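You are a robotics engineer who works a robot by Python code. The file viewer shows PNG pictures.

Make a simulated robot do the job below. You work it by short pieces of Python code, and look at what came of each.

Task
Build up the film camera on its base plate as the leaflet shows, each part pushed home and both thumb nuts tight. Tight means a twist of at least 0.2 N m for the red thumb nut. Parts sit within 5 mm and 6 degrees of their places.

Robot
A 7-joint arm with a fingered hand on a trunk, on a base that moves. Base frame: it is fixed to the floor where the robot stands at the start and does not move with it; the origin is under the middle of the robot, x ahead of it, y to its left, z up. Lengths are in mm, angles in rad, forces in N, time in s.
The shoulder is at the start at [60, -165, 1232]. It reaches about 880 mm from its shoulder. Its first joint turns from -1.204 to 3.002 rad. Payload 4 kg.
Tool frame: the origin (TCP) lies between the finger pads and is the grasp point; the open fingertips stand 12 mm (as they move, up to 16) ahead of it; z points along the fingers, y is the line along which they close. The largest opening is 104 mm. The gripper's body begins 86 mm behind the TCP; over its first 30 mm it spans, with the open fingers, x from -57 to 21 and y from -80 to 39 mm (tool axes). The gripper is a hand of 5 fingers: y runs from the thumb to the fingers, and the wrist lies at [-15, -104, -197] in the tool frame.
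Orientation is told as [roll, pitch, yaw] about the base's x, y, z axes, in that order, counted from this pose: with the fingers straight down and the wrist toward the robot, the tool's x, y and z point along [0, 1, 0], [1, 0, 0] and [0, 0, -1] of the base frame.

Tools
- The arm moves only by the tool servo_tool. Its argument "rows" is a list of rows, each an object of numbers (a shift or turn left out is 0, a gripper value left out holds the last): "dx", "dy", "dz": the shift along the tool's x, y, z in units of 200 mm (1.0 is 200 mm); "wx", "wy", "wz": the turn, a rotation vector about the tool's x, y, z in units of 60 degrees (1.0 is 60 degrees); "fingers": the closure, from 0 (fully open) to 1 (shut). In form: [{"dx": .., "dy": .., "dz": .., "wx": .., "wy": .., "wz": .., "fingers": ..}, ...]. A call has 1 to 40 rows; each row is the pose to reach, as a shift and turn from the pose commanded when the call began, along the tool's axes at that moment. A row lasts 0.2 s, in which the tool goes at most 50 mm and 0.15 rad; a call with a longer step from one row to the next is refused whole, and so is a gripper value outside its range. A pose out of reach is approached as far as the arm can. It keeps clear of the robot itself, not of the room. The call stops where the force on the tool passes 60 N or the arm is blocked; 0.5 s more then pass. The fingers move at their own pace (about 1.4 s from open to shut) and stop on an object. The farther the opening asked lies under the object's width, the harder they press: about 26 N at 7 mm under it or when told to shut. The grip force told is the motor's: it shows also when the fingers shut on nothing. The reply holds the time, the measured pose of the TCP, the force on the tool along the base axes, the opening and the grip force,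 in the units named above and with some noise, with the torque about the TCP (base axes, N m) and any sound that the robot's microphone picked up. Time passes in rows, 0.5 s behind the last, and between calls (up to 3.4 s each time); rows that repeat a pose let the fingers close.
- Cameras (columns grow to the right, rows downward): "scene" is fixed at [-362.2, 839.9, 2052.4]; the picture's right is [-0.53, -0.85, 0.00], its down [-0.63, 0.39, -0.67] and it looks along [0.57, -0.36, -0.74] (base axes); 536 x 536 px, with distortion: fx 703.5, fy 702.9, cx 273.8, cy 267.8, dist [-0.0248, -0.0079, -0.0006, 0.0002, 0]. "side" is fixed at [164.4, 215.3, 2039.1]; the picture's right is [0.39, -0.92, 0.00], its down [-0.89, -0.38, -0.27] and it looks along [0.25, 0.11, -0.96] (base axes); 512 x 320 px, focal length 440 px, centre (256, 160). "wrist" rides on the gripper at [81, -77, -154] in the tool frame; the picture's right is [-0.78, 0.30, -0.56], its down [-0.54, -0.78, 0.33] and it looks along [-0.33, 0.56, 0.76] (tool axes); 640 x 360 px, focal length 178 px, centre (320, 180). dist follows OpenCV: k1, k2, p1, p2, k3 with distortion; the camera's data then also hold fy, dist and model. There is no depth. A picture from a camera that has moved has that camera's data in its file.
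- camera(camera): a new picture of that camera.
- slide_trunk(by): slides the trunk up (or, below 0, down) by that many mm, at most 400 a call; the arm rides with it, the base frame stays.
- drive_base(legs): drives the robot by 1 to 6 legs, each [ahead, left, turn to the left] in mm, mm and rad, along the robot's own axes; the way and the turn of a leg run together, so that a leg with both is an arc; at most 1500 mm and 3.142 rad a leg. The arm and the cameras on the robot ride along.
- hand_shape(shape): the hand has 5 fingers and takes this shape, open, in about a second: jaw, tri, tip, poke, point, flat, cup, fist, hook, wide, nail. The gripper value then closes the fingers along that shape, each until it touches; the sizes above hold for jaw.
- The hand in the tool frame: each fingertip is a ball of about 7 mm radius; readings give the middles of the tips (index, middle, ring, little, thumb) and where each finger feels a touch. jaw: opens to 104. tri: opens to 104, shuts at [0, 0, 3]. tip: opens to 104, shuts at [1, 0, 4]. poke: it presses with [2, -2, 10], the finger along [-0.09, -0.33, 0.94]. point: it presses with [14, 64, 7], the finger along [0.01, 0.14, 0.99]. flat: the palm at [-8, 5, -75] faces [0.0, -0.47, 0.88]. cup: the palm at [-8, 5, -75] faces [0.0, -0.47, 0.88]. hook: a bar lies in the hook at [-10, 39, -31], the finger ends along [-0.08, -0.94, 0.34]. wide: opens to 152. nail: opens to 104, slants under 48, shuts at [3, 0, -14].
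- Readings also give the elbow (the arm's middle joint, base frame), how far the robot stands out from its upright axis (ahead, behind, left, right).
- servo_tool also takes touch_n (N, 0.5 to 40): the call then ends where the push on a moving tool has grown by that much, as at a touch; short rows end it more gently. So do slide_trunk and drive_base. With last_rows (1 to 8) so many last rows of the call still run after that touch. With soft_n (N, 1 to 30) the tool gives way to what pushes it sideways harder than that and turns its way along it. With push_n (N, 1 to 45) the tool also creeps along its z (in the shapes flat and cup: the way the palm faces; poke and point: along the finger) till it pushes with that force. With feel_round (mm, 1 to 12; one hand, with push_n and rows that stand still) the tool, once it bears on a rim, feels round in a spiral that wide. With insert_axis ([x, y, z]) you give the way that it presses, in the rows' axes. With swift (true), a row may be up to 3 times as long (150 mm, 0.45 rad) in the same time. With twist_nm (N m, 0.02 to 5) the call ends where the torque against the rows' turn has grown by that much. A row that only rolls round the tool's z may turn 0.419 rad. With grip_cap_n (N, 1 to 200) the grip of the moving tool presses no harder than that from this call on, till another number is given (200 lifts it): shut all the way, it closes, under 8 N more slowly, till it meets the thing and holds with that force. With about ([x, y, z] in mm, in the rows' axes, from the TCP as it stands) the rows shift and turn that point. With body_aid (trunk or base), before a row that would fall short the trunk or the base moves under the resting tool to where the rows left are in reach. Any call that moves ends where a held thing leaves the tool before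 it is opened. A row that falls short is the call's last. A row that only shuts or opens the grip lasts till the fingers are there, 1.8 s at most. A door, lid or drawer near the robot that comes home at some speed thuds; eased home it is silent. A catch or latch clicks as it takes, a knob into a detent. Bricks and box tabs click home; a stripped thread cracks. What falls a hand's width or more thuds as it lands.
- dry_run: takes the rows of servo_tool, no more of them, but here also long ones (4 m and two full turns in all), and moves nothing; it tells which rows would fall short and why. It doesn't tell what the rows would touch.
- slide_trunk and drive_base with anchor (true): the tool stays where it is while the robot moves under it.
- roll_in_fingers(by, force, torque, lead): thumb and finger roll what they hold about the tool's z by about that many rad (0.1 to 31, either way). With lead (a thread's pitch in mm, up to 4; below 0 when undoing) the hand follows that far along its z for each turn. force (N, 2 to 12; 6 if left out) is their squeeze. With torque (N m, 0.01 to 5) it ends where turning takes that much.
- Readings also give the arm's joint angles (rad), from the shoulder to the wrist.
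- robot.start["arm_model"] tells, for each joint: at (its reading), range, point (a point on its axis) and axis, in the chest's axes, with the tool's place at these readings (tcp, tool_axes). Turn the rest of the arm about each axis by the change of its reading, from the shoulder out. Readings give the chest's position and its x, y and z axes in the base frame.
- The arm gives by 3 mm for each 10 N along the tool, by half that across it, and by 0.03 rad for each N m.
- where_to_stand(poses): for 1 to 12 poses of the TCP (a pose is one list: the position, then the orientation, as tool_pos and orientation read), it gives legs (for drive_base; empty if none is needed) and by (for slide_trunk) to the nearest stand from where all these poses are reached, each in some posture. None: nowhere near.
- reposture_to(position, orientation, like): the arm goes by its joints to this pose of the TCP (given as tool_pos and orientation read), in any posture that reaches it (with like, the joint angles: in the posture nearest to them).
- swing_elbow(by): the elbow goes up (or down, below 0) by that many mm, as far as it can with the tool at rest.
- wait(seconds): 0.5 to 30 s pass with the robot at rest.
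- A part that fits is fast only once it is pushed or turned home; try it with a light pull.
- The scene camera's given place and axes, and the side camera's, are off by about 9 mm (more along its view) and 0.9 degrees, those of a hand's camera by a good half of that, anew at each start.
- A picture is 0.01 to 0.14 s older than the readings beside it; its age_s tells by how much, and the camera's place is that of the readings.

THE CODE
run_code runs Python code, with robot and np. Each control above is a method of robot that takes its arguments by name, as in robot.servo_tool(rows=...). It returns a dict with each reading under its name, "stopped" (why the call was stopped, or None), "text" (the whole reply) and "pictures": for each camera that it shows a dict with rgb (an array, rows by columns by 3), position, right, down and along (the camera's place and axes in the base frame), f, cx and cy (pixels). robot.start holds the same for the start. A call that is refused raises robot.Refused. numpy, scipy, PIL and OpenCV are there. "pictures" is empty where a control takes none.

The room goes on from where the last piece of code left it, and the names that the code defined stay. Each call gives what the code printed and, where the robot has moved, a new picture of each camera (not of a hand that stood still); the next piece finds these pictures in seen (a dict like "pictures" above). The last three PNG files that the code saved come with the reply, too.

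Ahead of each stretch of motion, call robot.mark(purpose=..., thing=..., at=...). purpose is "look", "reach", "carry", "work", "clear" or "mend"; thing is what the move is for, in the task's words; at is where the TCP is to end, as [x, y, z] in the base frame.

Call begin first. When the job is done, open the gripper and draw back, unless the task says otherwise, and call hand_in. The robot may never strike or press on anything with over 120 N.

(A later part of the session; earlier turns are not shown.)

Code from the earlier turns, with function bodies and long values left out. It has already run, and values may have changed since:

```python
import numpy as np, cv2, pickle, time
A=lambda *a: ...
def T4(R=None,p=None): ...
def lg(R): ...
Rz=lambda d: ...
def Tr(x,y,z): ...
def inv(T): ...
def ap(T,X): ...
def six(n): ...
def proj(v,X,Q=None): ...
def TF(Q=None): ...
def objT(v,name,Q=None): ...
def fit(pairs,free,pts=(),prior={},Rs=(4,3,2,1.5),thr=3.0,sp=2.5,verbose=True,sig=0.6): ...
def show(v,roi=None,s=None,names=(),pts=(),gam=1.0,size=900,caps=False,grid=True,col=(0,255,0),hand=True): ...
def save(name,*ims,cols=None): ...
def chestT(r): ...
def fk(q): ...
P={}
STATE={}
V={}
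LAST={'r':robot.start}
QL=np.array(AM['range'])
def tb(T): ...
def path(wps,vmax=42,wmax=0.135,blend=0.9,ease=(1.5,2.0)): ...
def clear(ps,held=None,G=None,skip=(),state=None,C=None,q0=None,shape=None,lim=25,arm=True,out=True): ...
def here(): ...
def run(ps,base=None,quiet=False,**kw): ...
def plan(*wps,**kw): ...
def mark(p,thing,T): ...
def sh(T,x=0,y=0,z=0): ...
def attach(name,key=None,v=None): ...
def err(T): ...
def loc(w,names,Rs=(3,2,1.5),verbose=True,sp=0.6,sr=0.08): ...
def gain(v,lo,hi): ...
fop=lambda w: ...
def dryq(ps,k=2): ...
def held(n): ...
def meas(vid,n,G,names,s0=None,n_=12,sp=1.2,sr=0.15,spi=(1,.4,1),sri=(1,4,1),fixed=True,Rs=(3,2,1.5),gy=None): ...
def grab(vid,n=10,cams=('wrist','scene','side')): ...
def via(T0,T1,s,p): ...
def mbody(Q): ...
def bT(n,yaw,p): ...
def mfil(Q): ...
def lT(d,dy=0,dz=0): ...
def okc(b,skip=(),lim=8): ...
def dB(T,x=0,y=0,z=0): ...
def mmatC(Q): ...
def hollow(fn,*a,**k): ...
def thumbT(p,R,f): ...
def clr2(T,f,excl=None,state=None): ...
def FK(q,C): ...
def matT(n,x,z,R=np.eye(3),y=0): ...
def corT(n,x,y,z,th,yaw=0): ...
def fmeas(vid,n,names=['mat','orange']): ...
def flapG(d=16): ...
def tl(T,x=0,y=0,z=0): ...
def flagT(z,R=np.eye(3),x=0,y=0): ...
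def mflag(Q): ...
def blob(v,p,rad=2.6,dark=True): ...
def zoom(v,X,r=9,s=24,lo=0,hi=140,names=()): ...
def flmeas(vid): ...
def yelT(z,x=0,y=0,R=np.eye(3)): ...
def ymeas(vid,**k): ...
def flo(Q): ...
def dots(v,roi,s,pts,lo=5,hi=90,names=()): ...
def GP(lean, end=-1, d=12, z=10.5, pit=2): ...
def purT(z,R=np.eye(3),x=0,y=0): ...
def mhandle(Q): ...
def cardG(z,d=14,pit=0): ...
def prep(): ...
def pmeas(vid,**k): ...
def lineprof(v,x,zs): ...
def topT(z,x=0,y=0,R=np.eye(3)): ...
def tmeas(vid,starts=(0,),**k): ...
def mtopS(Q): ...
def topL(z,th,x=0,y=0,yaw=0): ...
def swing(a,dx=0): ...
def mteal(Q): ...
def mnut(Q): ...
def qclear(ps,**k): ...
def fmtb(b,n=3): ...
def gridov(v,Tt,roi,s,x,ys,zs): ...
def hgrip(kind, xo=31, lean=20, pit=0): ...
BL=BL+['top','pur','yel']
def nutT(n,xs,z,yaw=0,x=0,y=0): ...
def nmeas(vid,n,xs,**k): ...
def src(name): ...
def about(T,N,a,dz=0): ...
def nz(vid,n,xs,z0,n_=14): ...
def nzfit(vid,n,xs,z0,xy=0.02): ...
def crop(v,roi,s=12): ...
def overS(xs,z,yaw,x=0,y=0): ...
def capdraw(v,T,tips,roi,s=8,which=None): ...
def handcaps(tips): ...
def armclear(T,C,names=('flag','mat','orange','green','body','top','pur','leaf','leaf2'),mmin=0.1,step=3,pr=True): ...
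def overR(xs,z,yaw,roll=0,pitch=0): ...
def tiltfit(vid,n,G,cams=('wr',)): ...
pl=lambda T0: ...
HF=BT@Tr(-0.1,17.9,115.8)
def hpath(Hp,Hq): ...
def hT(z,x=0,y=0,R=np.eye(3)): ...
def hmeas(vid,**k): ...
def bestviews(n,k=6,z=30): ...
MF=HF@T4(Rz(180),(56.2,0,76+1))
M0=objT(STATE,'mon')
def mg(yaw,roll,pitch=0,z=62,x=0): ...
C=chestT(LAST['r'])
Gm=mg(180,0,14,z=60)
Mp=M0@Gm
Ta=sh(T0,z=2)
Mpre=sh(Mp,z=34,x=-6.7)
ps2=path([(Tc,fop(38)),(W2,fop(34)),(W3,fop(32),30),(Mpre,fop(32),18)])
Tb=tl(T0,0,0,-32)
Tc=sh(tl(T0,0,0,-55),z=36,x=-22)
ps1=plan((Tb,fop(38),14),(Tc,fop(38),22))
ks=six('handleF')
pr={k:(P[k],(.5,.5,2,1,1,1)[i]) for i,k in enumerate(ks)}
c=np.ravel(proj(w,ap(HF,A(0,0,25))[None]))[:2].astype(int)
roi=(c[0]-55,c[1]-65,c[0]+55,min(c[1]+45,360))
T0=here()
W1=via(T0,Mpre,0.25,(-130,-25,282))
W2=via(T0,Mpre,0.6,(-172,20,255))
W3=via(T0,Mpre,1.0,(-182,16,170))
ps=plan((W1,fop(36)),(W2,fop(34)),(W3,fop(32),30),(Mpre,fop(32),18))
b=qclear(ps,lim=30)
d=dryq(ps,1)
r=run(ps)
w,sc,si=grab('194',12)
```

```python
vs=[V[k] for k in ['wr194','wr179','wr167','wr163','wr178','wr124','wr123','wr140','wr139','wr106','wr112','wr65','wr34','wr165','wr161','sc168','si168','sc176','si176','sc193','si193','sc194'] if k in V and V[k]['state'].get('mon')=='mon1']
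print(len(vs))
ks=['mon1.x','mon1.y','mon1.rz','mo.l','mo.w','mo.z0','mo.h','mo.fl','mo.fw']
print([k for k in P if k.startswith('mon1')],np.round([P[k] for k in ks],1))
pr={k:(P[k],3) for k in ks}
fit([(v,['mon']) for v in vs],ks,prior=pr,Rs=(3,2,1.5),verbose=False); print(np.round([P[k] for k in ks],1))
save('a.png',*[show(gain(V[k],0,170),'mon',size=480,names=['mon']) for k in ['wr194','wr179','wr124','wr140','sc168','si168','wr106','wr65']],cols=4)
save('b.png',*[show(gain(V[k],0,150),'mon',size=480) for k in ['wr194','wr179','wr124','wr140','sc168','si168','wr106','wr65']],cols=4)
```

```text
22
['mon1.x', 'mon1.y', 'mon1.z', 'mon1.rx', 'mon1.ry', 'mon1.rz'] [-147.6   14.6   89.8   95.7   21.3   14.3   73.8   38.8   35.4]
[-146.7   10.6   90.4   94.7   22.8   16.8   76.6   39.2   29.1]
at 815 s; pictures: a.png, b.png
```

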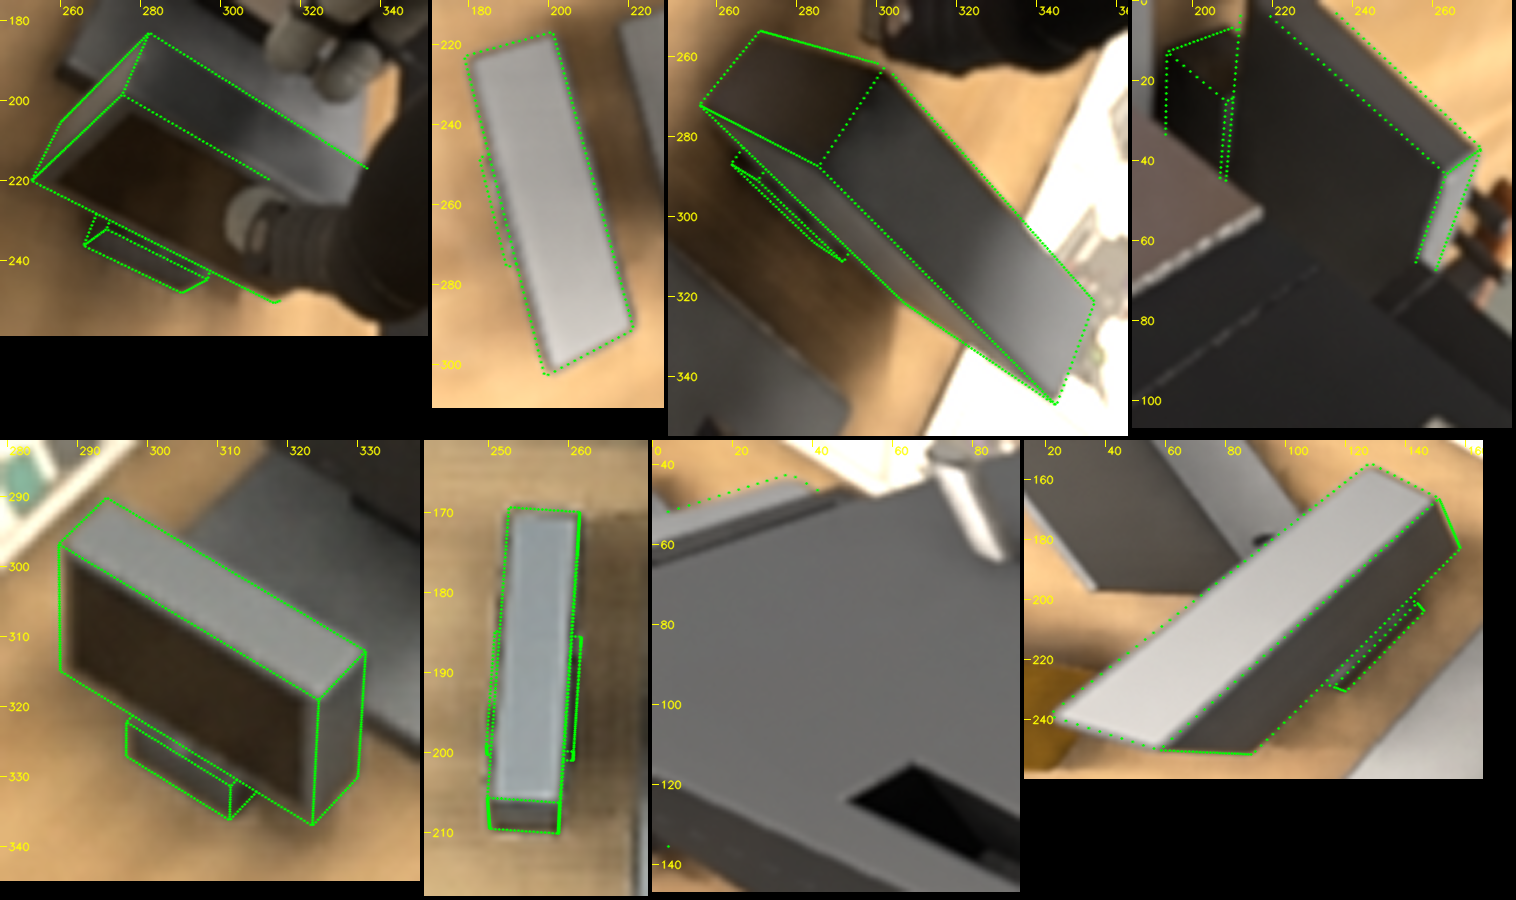

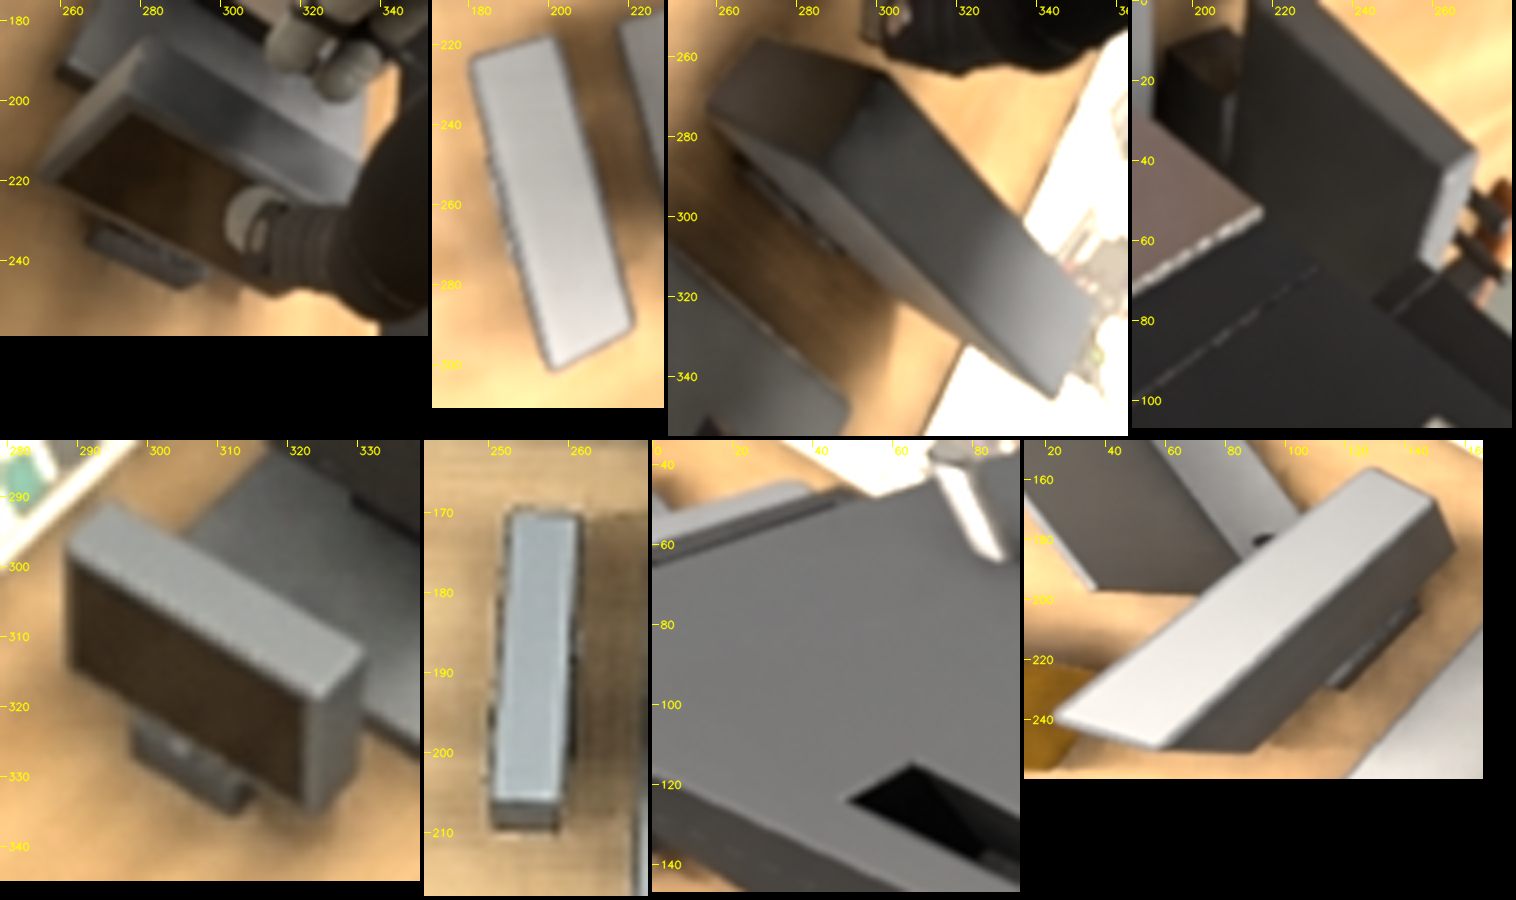

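```python
loc(w,['base','body','yel','mon','leaf','red','wheel'],sp=3,sr=.3)
fit([(v,['mon']) for v in vs],ks,prior={k:(P[k],2) for k in ks},Rs=(2,1.5,1.2),verbose=False); print(np.round([P[k] for k in ks],1))
M0=objT(STATE,'mon'); Gm=mg(180,0,14,z=62); Mp=M0@Gm
ps=plan((sh(Mp,z=20,x=-2.2),fop(35),8),(sh(Mp,z=0,x=-1.8),fop(35),7))
b=qclear(ps,lim=15); print(len(ps),{k:(round(v[0],1),str(v[1]),v[2]) for k,v in b.items()},np.round(np.minimum(clear.qs-QL[:,0],QL[:,1]-clear.qs).min(0),2))
print(dryq(ps,1))
```

```text
loc [ 1.   -0.94 -0.27  0.18 -0.04 -0.12]
[-146.7   10.5   90.4   95.    22.9   17.4   76.6   40.9   29.2]
7 {'body': (np.float64(2.3), 'mid', 6), 'yel': (np.float64(6.4), 'mid', 6), 'mon': (np.float64(2.9), 'idx', 3)} [1.43 0.31 2.3  0.65 1.81 0.26 2.  ]
OK
at 815 s; pictures: scene, wrist, side
```

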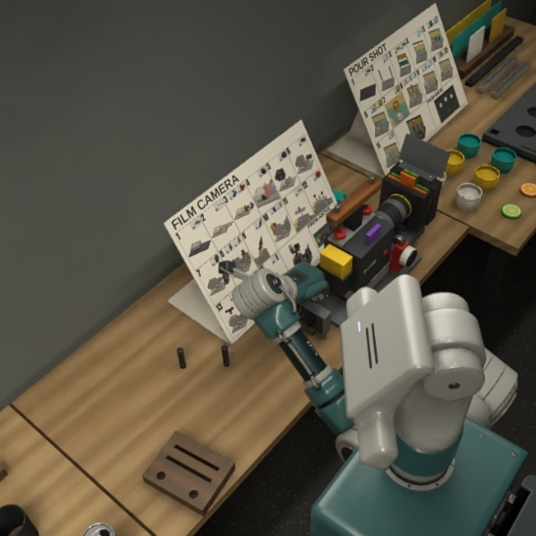

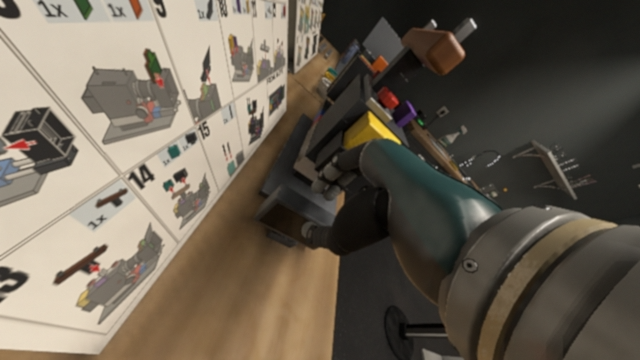

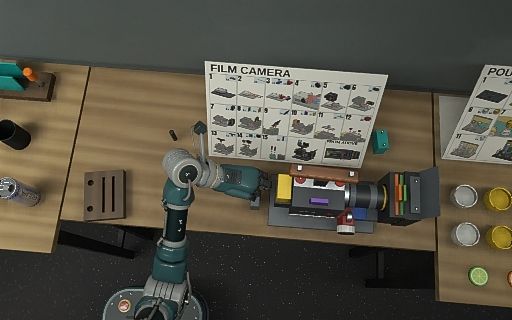

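```python
ps=plan((sh(Mp,z=20,x=-2.2),fop(34.5),8),(sh(Mp,z=0,x=-2.0),fop(34.5),7))
r=run(ps,touch_n=2.5); err(Mp)
w,sc,si=grab('195',10); loc(w,['base','body','yel','mon','leaf'],sp=1.5,sr=.2); err(Mp)
save('a.png',show(gain(w,0,160),(230,130,400,300),s=6,names=['mon','body','yel']),show(gain(sc,0,200),(280,250,360,345),s=9,names=['mon','body']))
```

```text
t 817.1 stop:None | tcp [-148.8   11.2   62.7] F [-0.2 -0.3 -0.9] M [-0.02  0.02  0.  ] open 34.8 grip 0.1 
err tool axes [ 0.74 -1.8  -1.16] [0.34 0.1  0.43]
loc [ 0.36 -1.06  0.33  0.15 -0.09 -0.17]
err tool axes [ 0.11 -1.94 -0.57] [0.32 0.05 0.38]
at 817 s; pictures: scene, wrist, side, a.png
```

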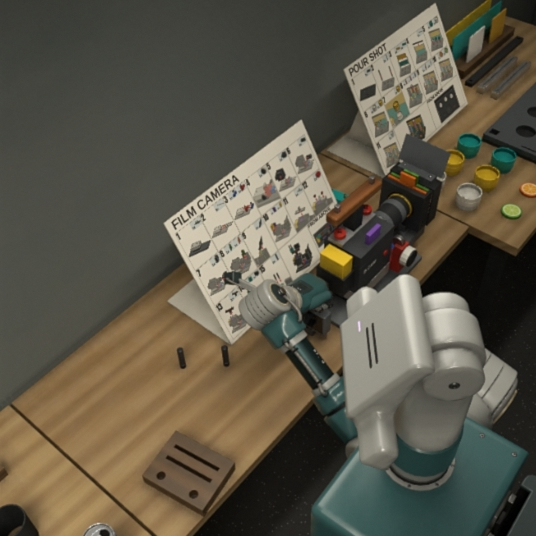

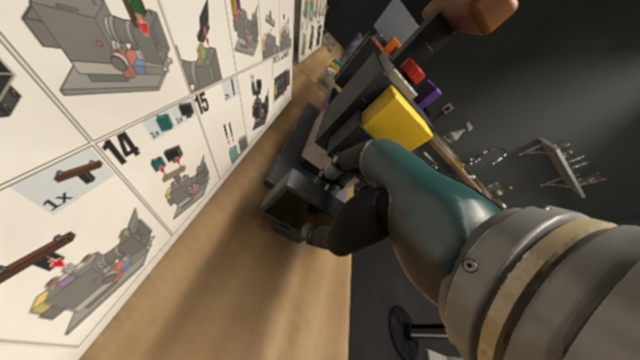

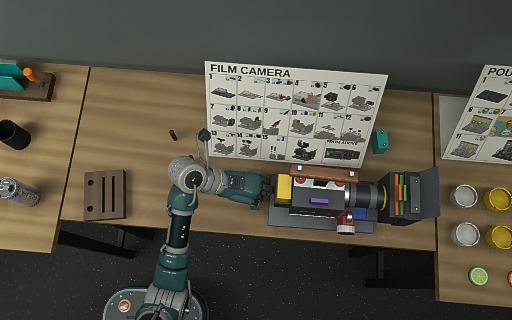

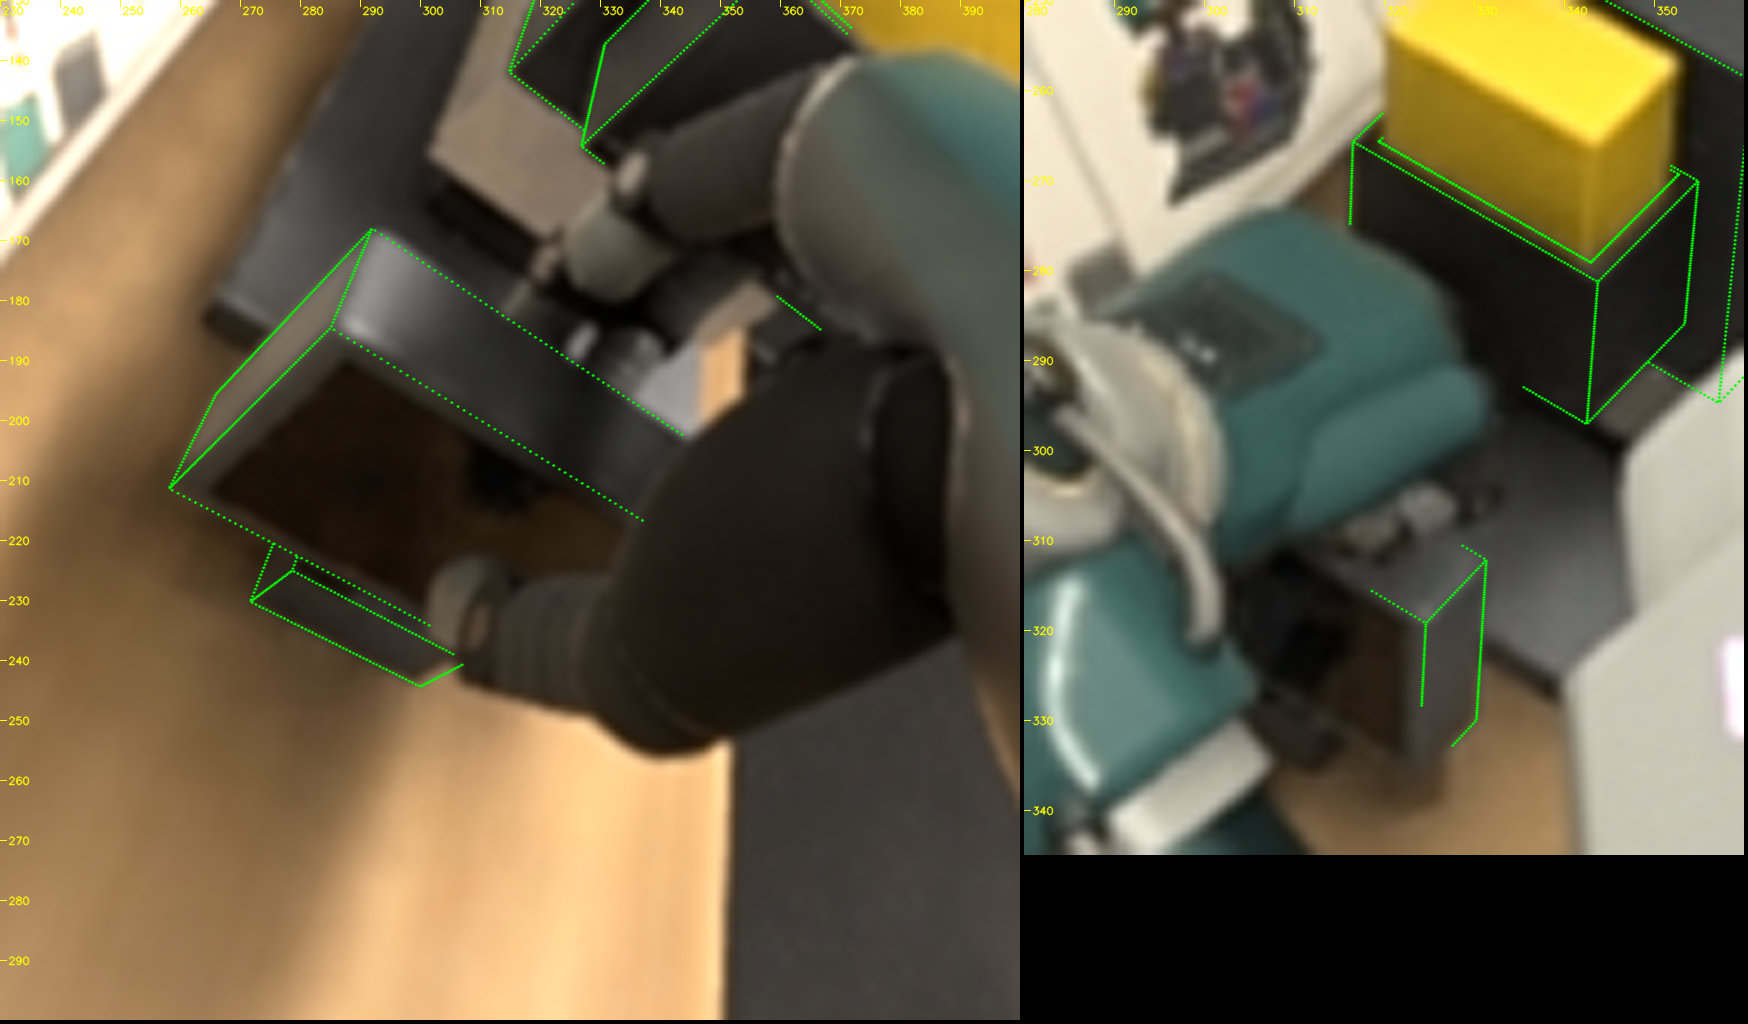

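```python
T1=tl(here(),0,1.6,0)
r=run([(T1,fop(29)),(T1,1.0),(T1,1.0)]); print(r['fingertips'])
attach('mon')
mark('carry','monitor',MF@Gm)
T0=here()
r=run(plan((sh(T0,z=22,x=-9),1.0,9)))
w,sc,si=meas('196','mon',held('mon').copy(),['base','body','yel','leaf'],spi=(1.5,1.5,1.5),sri=(6,4,3),Rs=(5,3,2,1.5))
save('a.png',show(gain(w,0,160),(230,130,400,300),s=6,names=['mon','body','yel']),show(gain(sc,0,200),'mon',size=700,names=['mon']))
```

```text
t 818.4 stop:None | tcp [-147.     9.4   61.8] F [-0.1 -0.2 -0.5] M [ 0.04 -0.01  0.  ] open 19.8 grip 25.9 {'mean force': [0.42, -0.28, 0.82], 'touch': [[8.9, 8.7, 3.0], [-9.3, 9.9, 3.0], None, None, [-0.7, -16.3, 3.8]]}
[[9.2, 13.9, 4.3], [-9.3, 14.5, 4.0], [-25.0, -6.8, -55.1], [-36.3, -8.6, -61.6], [-0.1, -21.2, 3.9]]
t 819.8 stop:None | tcp [-156.    10.1   83.1] F [ 0.2 -0.7 -1.8] M [ 0.03 -0.02 -0.03] open 15.9 grip 26.3 {'touch': [[6.9, 10.0, 3.0], [-10.4, 9.6, 3.3], None, None, [0.1, -14.4, 4.2]]}
loc [ 0.87 -0.34 -0.57  0.36  0.02 -0.11] inhand [-1.51 -1.09 -0.07 -5.55 -0.6   3.01]
at 820 s; pictures: scene, wrist, side, a.png
```

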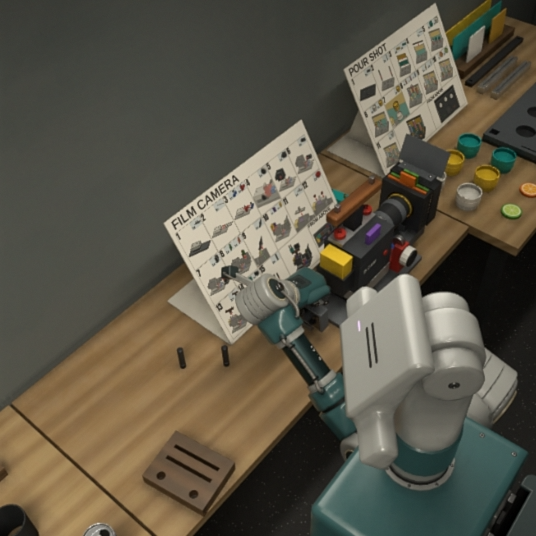

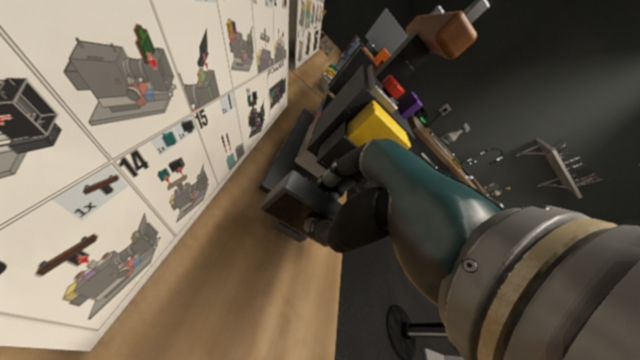

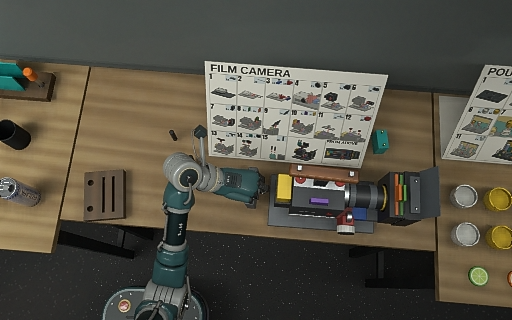

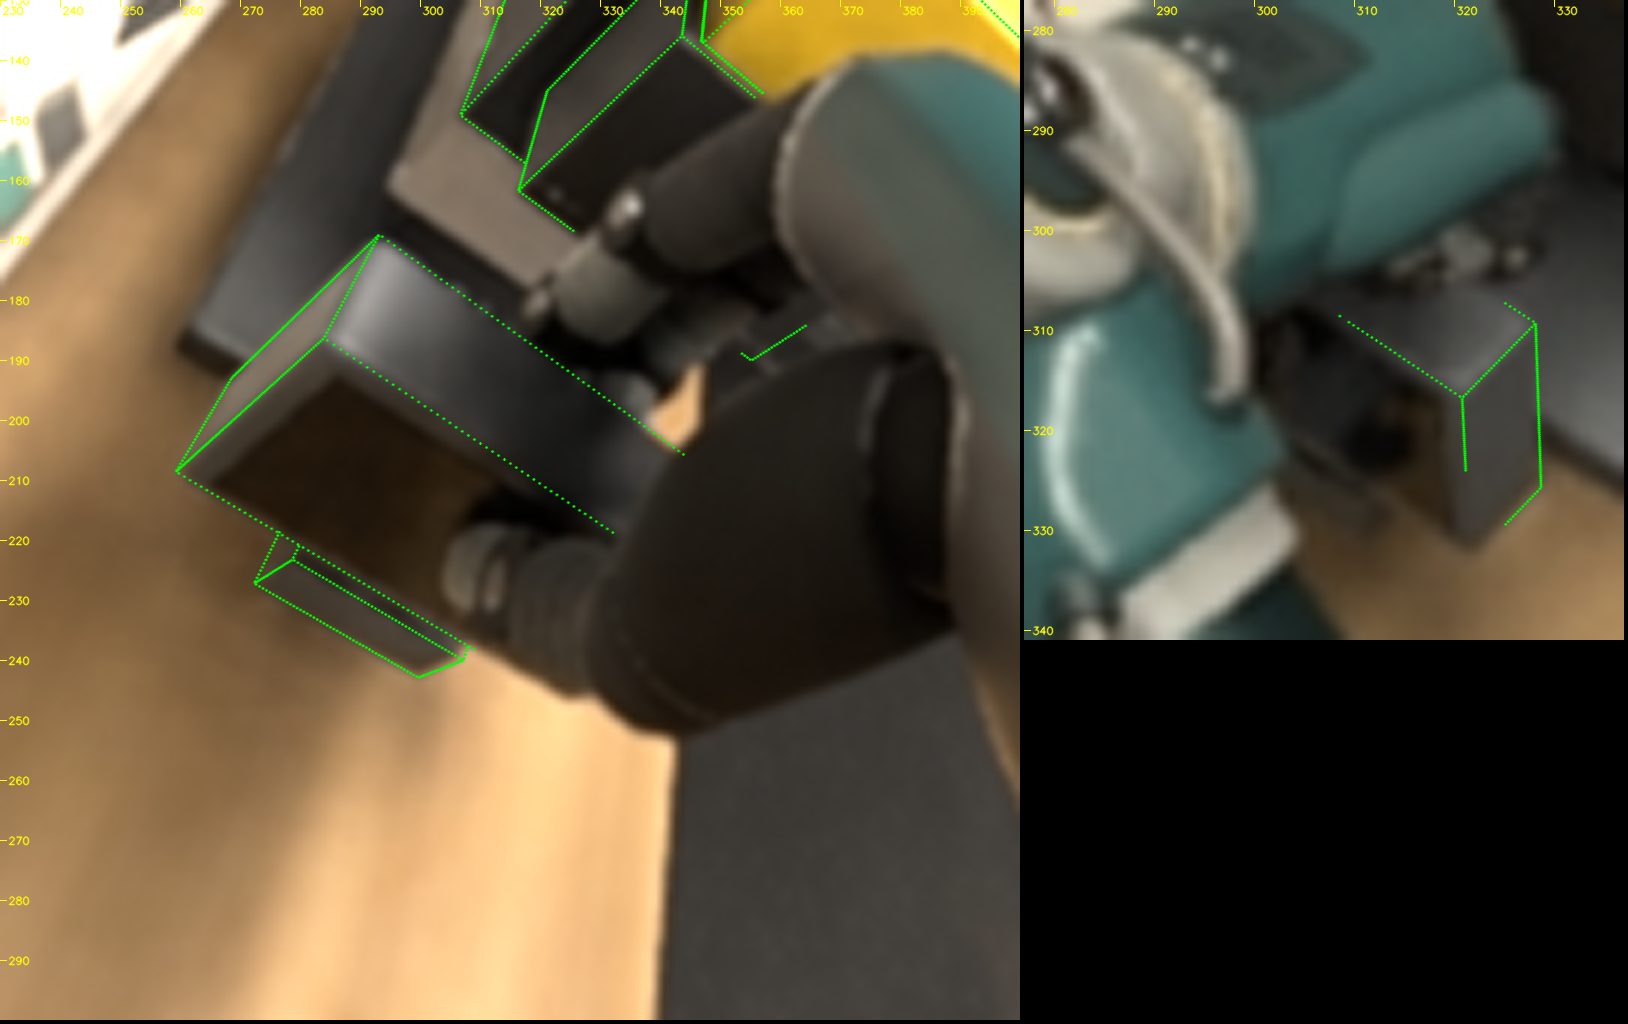

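```python
def MS(): return objT(STATE,'handle')@Tr(P['hd.p0'],0,P['hd.hp']+P['hd.hb'])
def mT(z,x=0,y=0,R=np.eye(3)):
    "x,y,R in table-like axes at the seat"
    return MS()@T4(Rz(180),(0,0,0))@T4(R@Rz(180),(x,y,z))@inv(held('mon'))
C=chestT(LAST['r']); T0=here(); Me=mT(31); print(np.round(tb(Me),2))
W1=via(T0,Me,0.08,(-180,22,170)); W2=via(T0,Me,0.4,(-175,45,325)); W3=via(T0,Me,0.85,(-75,30,390)); W4=via(T0,Me,1,(42,13,385))
ps=plan((W1,1.0,30),(W2,1.0,38),(W3,1.0,36),(W4,1.0,32),(Me,1.0,14))
b=qclear(ps[1:],held='mon',skip=('mon',),lim=40); print(len(ps),{k:(round(v[0]),str(v[1]),v[2]) for k,v in b.items()},np.round(np.minimum(clear.qs-QL[:,0],QL[:,1]-clear.qs).min(0),2))
for p,q in list(zip(ps[1:],clear.qs))[::3]:
    pts=ap(inv(TF())@C,fk(q)[1]); print(np.round(tb(p[0])[:3,3]),'elbow',np.round(pts[3]),'wrist',np.round(pts[5]),np.round(q,2))
print(dryq(ps+[(mT(z),1.0) for z in (15,0)],1))
```

```text
[[ -1.    -0.01  -0.01  58.21]
 [ -0.01   0.99   0.15  12.51]
 [  0.01   0.15  -0.99 354.56]
 [  0.     0.     0.     1.  ]]
21 {'body': (28, 'mid', 0), 'yel': (28, 'mid', 0), 'handle*': (14, 'HELD', 19)} [1.02 0.23 1.05 0.4  1.71 0.14 1.32]
[-165.   15.  119.] elbow [-385. -259.  102.] wrist [-312.   -7.  286.] [ 0.36 -0.11  0.24  1.93 -1.06 -1.76  0.84]
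[-178.   28.  212.] elbow [-399. -208.  133.] wrist [-315.  -23.  381.] [ 0.54 -0.14  0.25  2.06 -1.06 -1.8   0.46]
[-170.   42.  313.] elbow [-406. -133.  203.] wrist [-278.  -51.  485.] [ 0.85 -0.17  0.39  2.11 -0.93 -1.84 -0.09]
[-123.   37.  359.] elbow [-401.  -80.  297.] wrist [-185.  -86.  535.] [ 1.18 -0.16  0.74  2.07 -0.78 -1.87 -0.69]
[-61.  28. 387.] elbow [-379.  -63.  475.] wrist [ -75. -106.  565.] [ 1.74 -0.12  1.25  1.86 -1.02 -1.75 -1.37]
[ 24.  16. 384.] elbow [-281.  -85.  532.] wrist [  36. -117.  563.] [ 1.94  0.17  1.43  1.56 -1.13 -1.72 -1.61]
[ 57.  13. 358.] elbow [-245.  -94.  530.] wrist [  75. -120.  537.] [ 1.95  0.28  1.51  1.45 -1.15 -1.68 -1.67]
OK
at 820 s; pictures: scene, wrist, side
```

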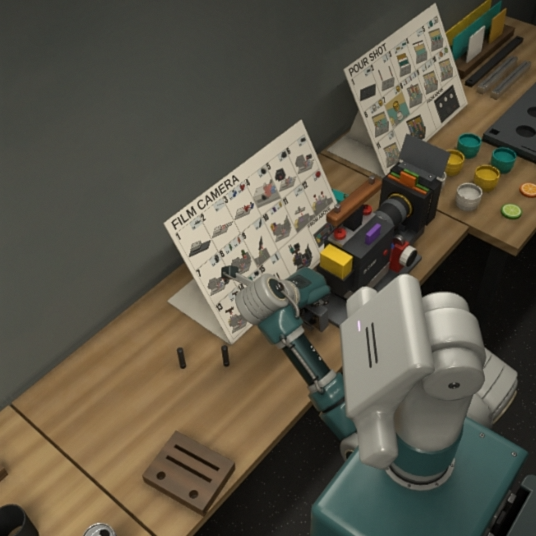

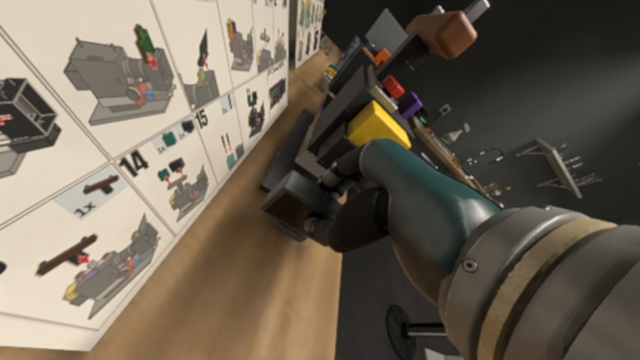

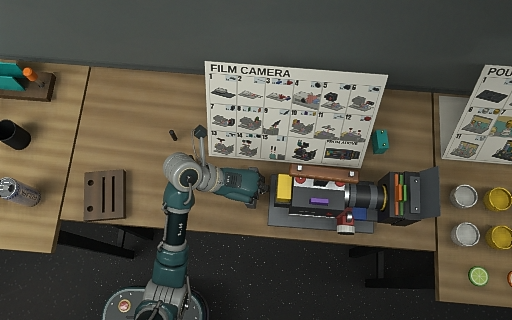

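```python
mark('carry','monitor',mT(0))
r=run(ps); print(r['joint angles'],np.round(ap(inv(TF()),A(*r['elbow']))))
BL2=BL+['mat','orange','flag','nut1','nut2','handle']
def mmeas(vid,**k):
    kk=dict(spi=(1,.6,1),sri=(3,3,3),n_=14,sp=2,sr=.25); kk.update(k)
    w,sc,si=meas(vid,'mon',held('mon').copy(),BL2,**kk)
    D=inv(MS()@T4(Rz(180),(0,0,0)))@here()@held('mon'); print('mon-seat',D[:3,3],np.degrees(lg(D[:3,:3]@Rz(180).T)))
    c=np.ravel(proj(w,ap(MS(),A(0,0,40))[None]))[:2].astype(int); roi=(c[0]-65,c[1]-60,c[0]+55,c[1]+55)
    save('a.png',show(gain(w,0,170),roi,s=8,names=['mon','handle']),show(gain(w,0,110),roi,s=8))
    save('b.png',show(gain(sc,0,170),(345,125,400,195),s=10,names=['mon','handle']),show(gain(sc,0,170),(345,125,400,195),s=10),show(si,'mon',size=700,names=['mon','handle']))
    return w,sc,si
w,sc,si=mmeas('197',Rs=(4,3,2,1.5))
```

```text
t 824.5 stop:None | tcp [ 55.4  10.7 356.4] F [-0.7  0.7 -1.7] M [ 0.02 -0.01  0.01] open 16.0 grip 26.4 {'touch': [[7.3, 10.0, 3.0], [-9.9, 10.4, 3.7], None, None, [-2.3, -14.1, 3.2]]}
[1.761, 0.293, 1.339, 1.48, -0.92, -1.854, -1.585] [-244.  -82.  475.]
loc [-0.68  1.02  1.07 -0.04  0.16 -0.1 ] inhand [-1.81  0.31  0.58 -0.78 -0.13 -3.74]
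mon-seat [ 0.8   1.1  31.39] [ 1.13 -0.99  3.61]
at 824 s; pictures: scene, wrist, side, a.png, b.png
```

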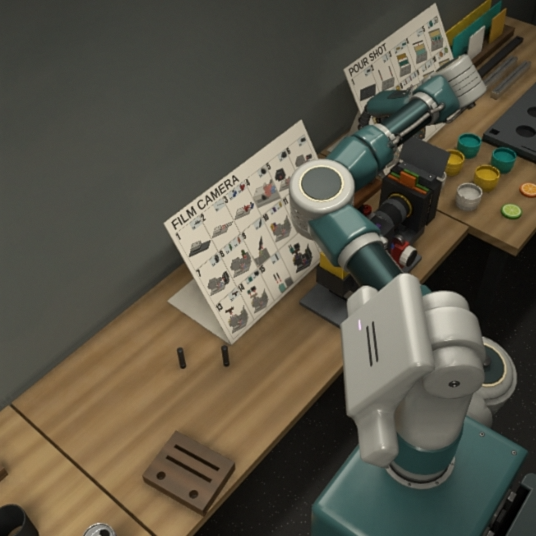

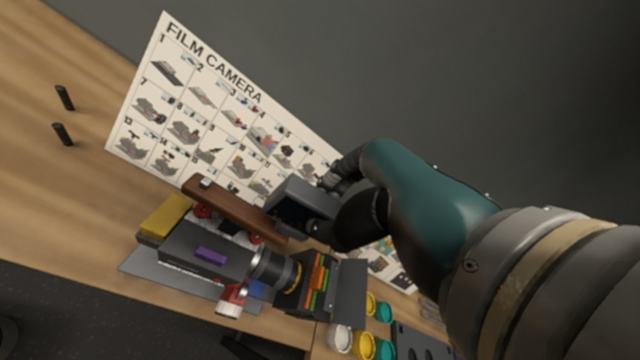

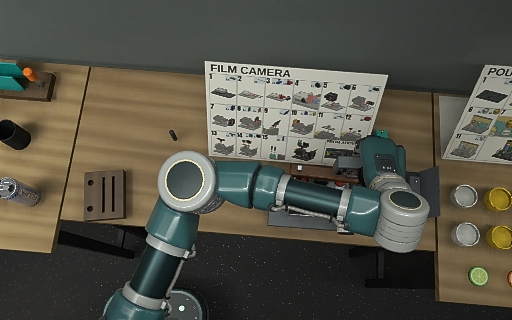

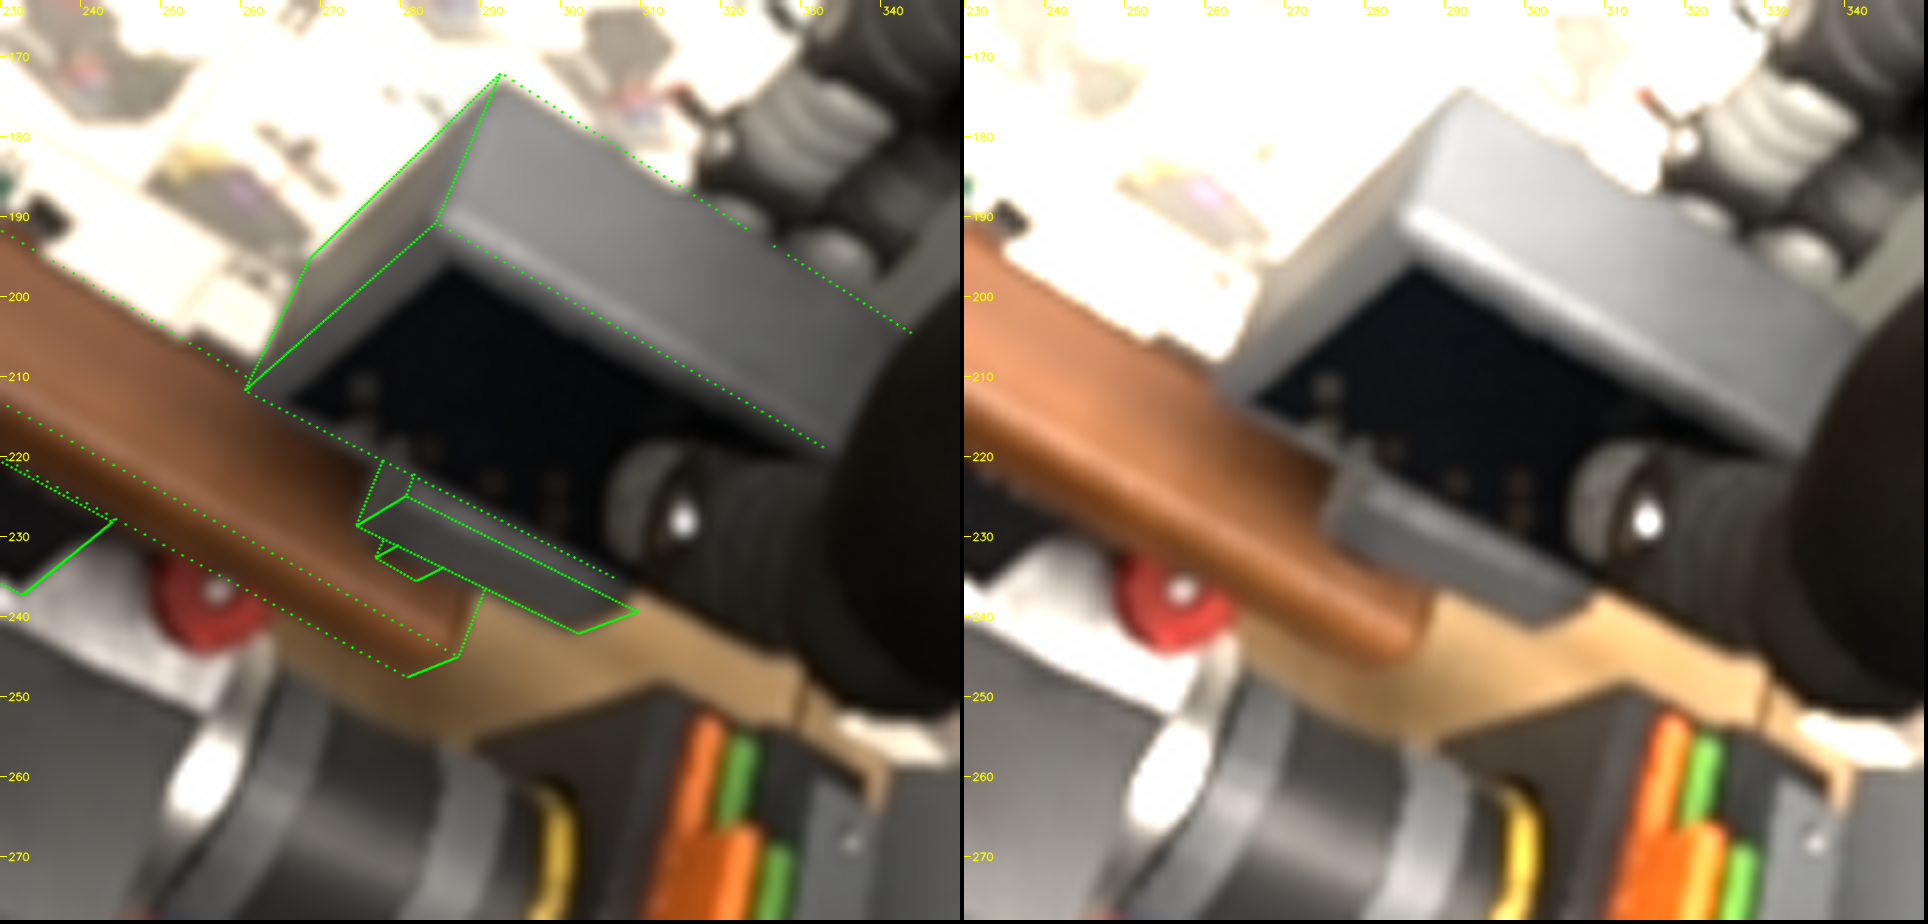

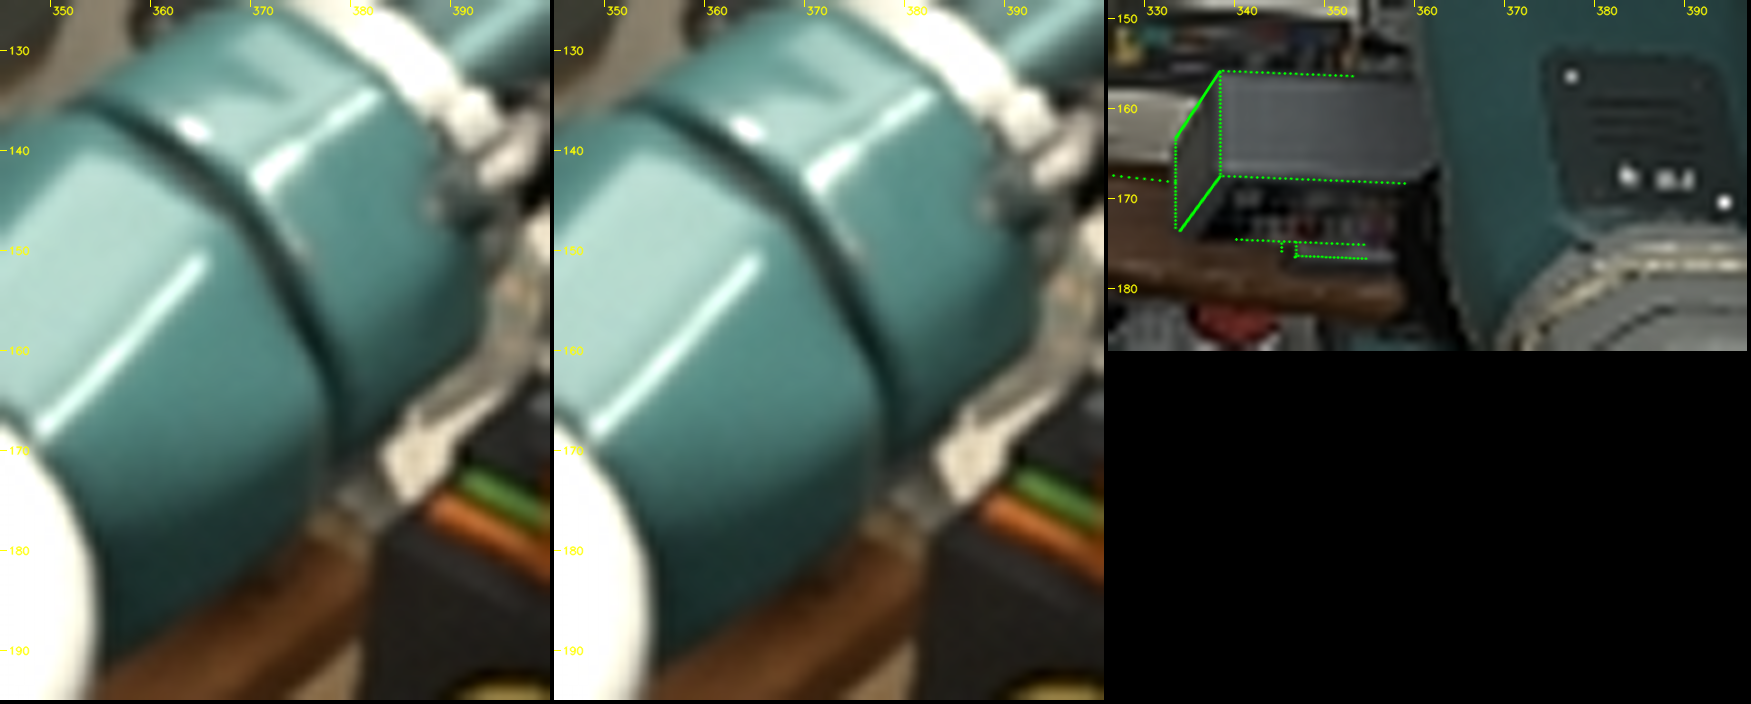

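```python
vs=[V[c+i] for i in ['193','194','195','196','197'] for c in ('wr','sc','si') if not (c=='sc' and i=='197')]
vb=[V[k] for k in ['wr181','wr182','wr180','sc179','si179','si180','sc168','si168']]
ks=six('handleF')+['hd.p0','hd.p1','hd.ps','hd.ph','hd.x0','hd.x1','hd.w','hd.hb','hd.hp']
kb=[k for k in six(V['wr181']['state']['handle']) if k.endswith(('.x','.y','.rz'))]
old={k:P[k] for k in ks}
pr={k:(P[k],1.0) for k in ks+kb}
fit([(v,['handle']) for v in vs+vb],ks+kb,prior=pr,Rs=(2,1.5,1.2),verbose=False)
print({k:(round(old[k],1),round(P[k],1)) for k in ks})
ims=[]
for k,x in [('wr194',55),('wr194',-56),('wr197',55),('sc195',55),('sc195',-56),('si195',55),('si195',-56),('wr193',55)]:
    v=V[k]; c=np.ravel(proj(v,ap(objT(STATE,'handle'),A(x,0,82))[None]))[:2].astype(int); h=22 if k[:2]=='wr' else 12
    ims.append(show(v,(max(c[0]-h,0),max(c[1]-h,0),c[0]+h,c[1]+h),s=(10 if h==22 else 18),names=['handle']))
save('a.png',*ims,cols=4)
```

```text
{'handleF.x': (-0.4, 0.2), 'handleF.y': (17.8, 18.7), 'handleF.z': (117.2, 116.7), 'handleF.rx': (0.7, 0.3), 'handleF.ry': (-0.4, -1.2), 'handleF.rz': (178.3, 178.0), 'hd.p0': (-57.2, -56.5), 'hd.p1': (55.2, 55.4), 'hd.ps': (8.6, 8.6), 'hd.ph': (16.7, 17.2), 'hd.x0': (-74.1, -73.6), 'hd.x1': (73.3, 74.0), 'hd.w': (24.5, 24.9), 'hd.hb': (19.7, 19.5), 'hd.hp': (56.3, 56.3)}
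at 824 s; pictures: a.png
```

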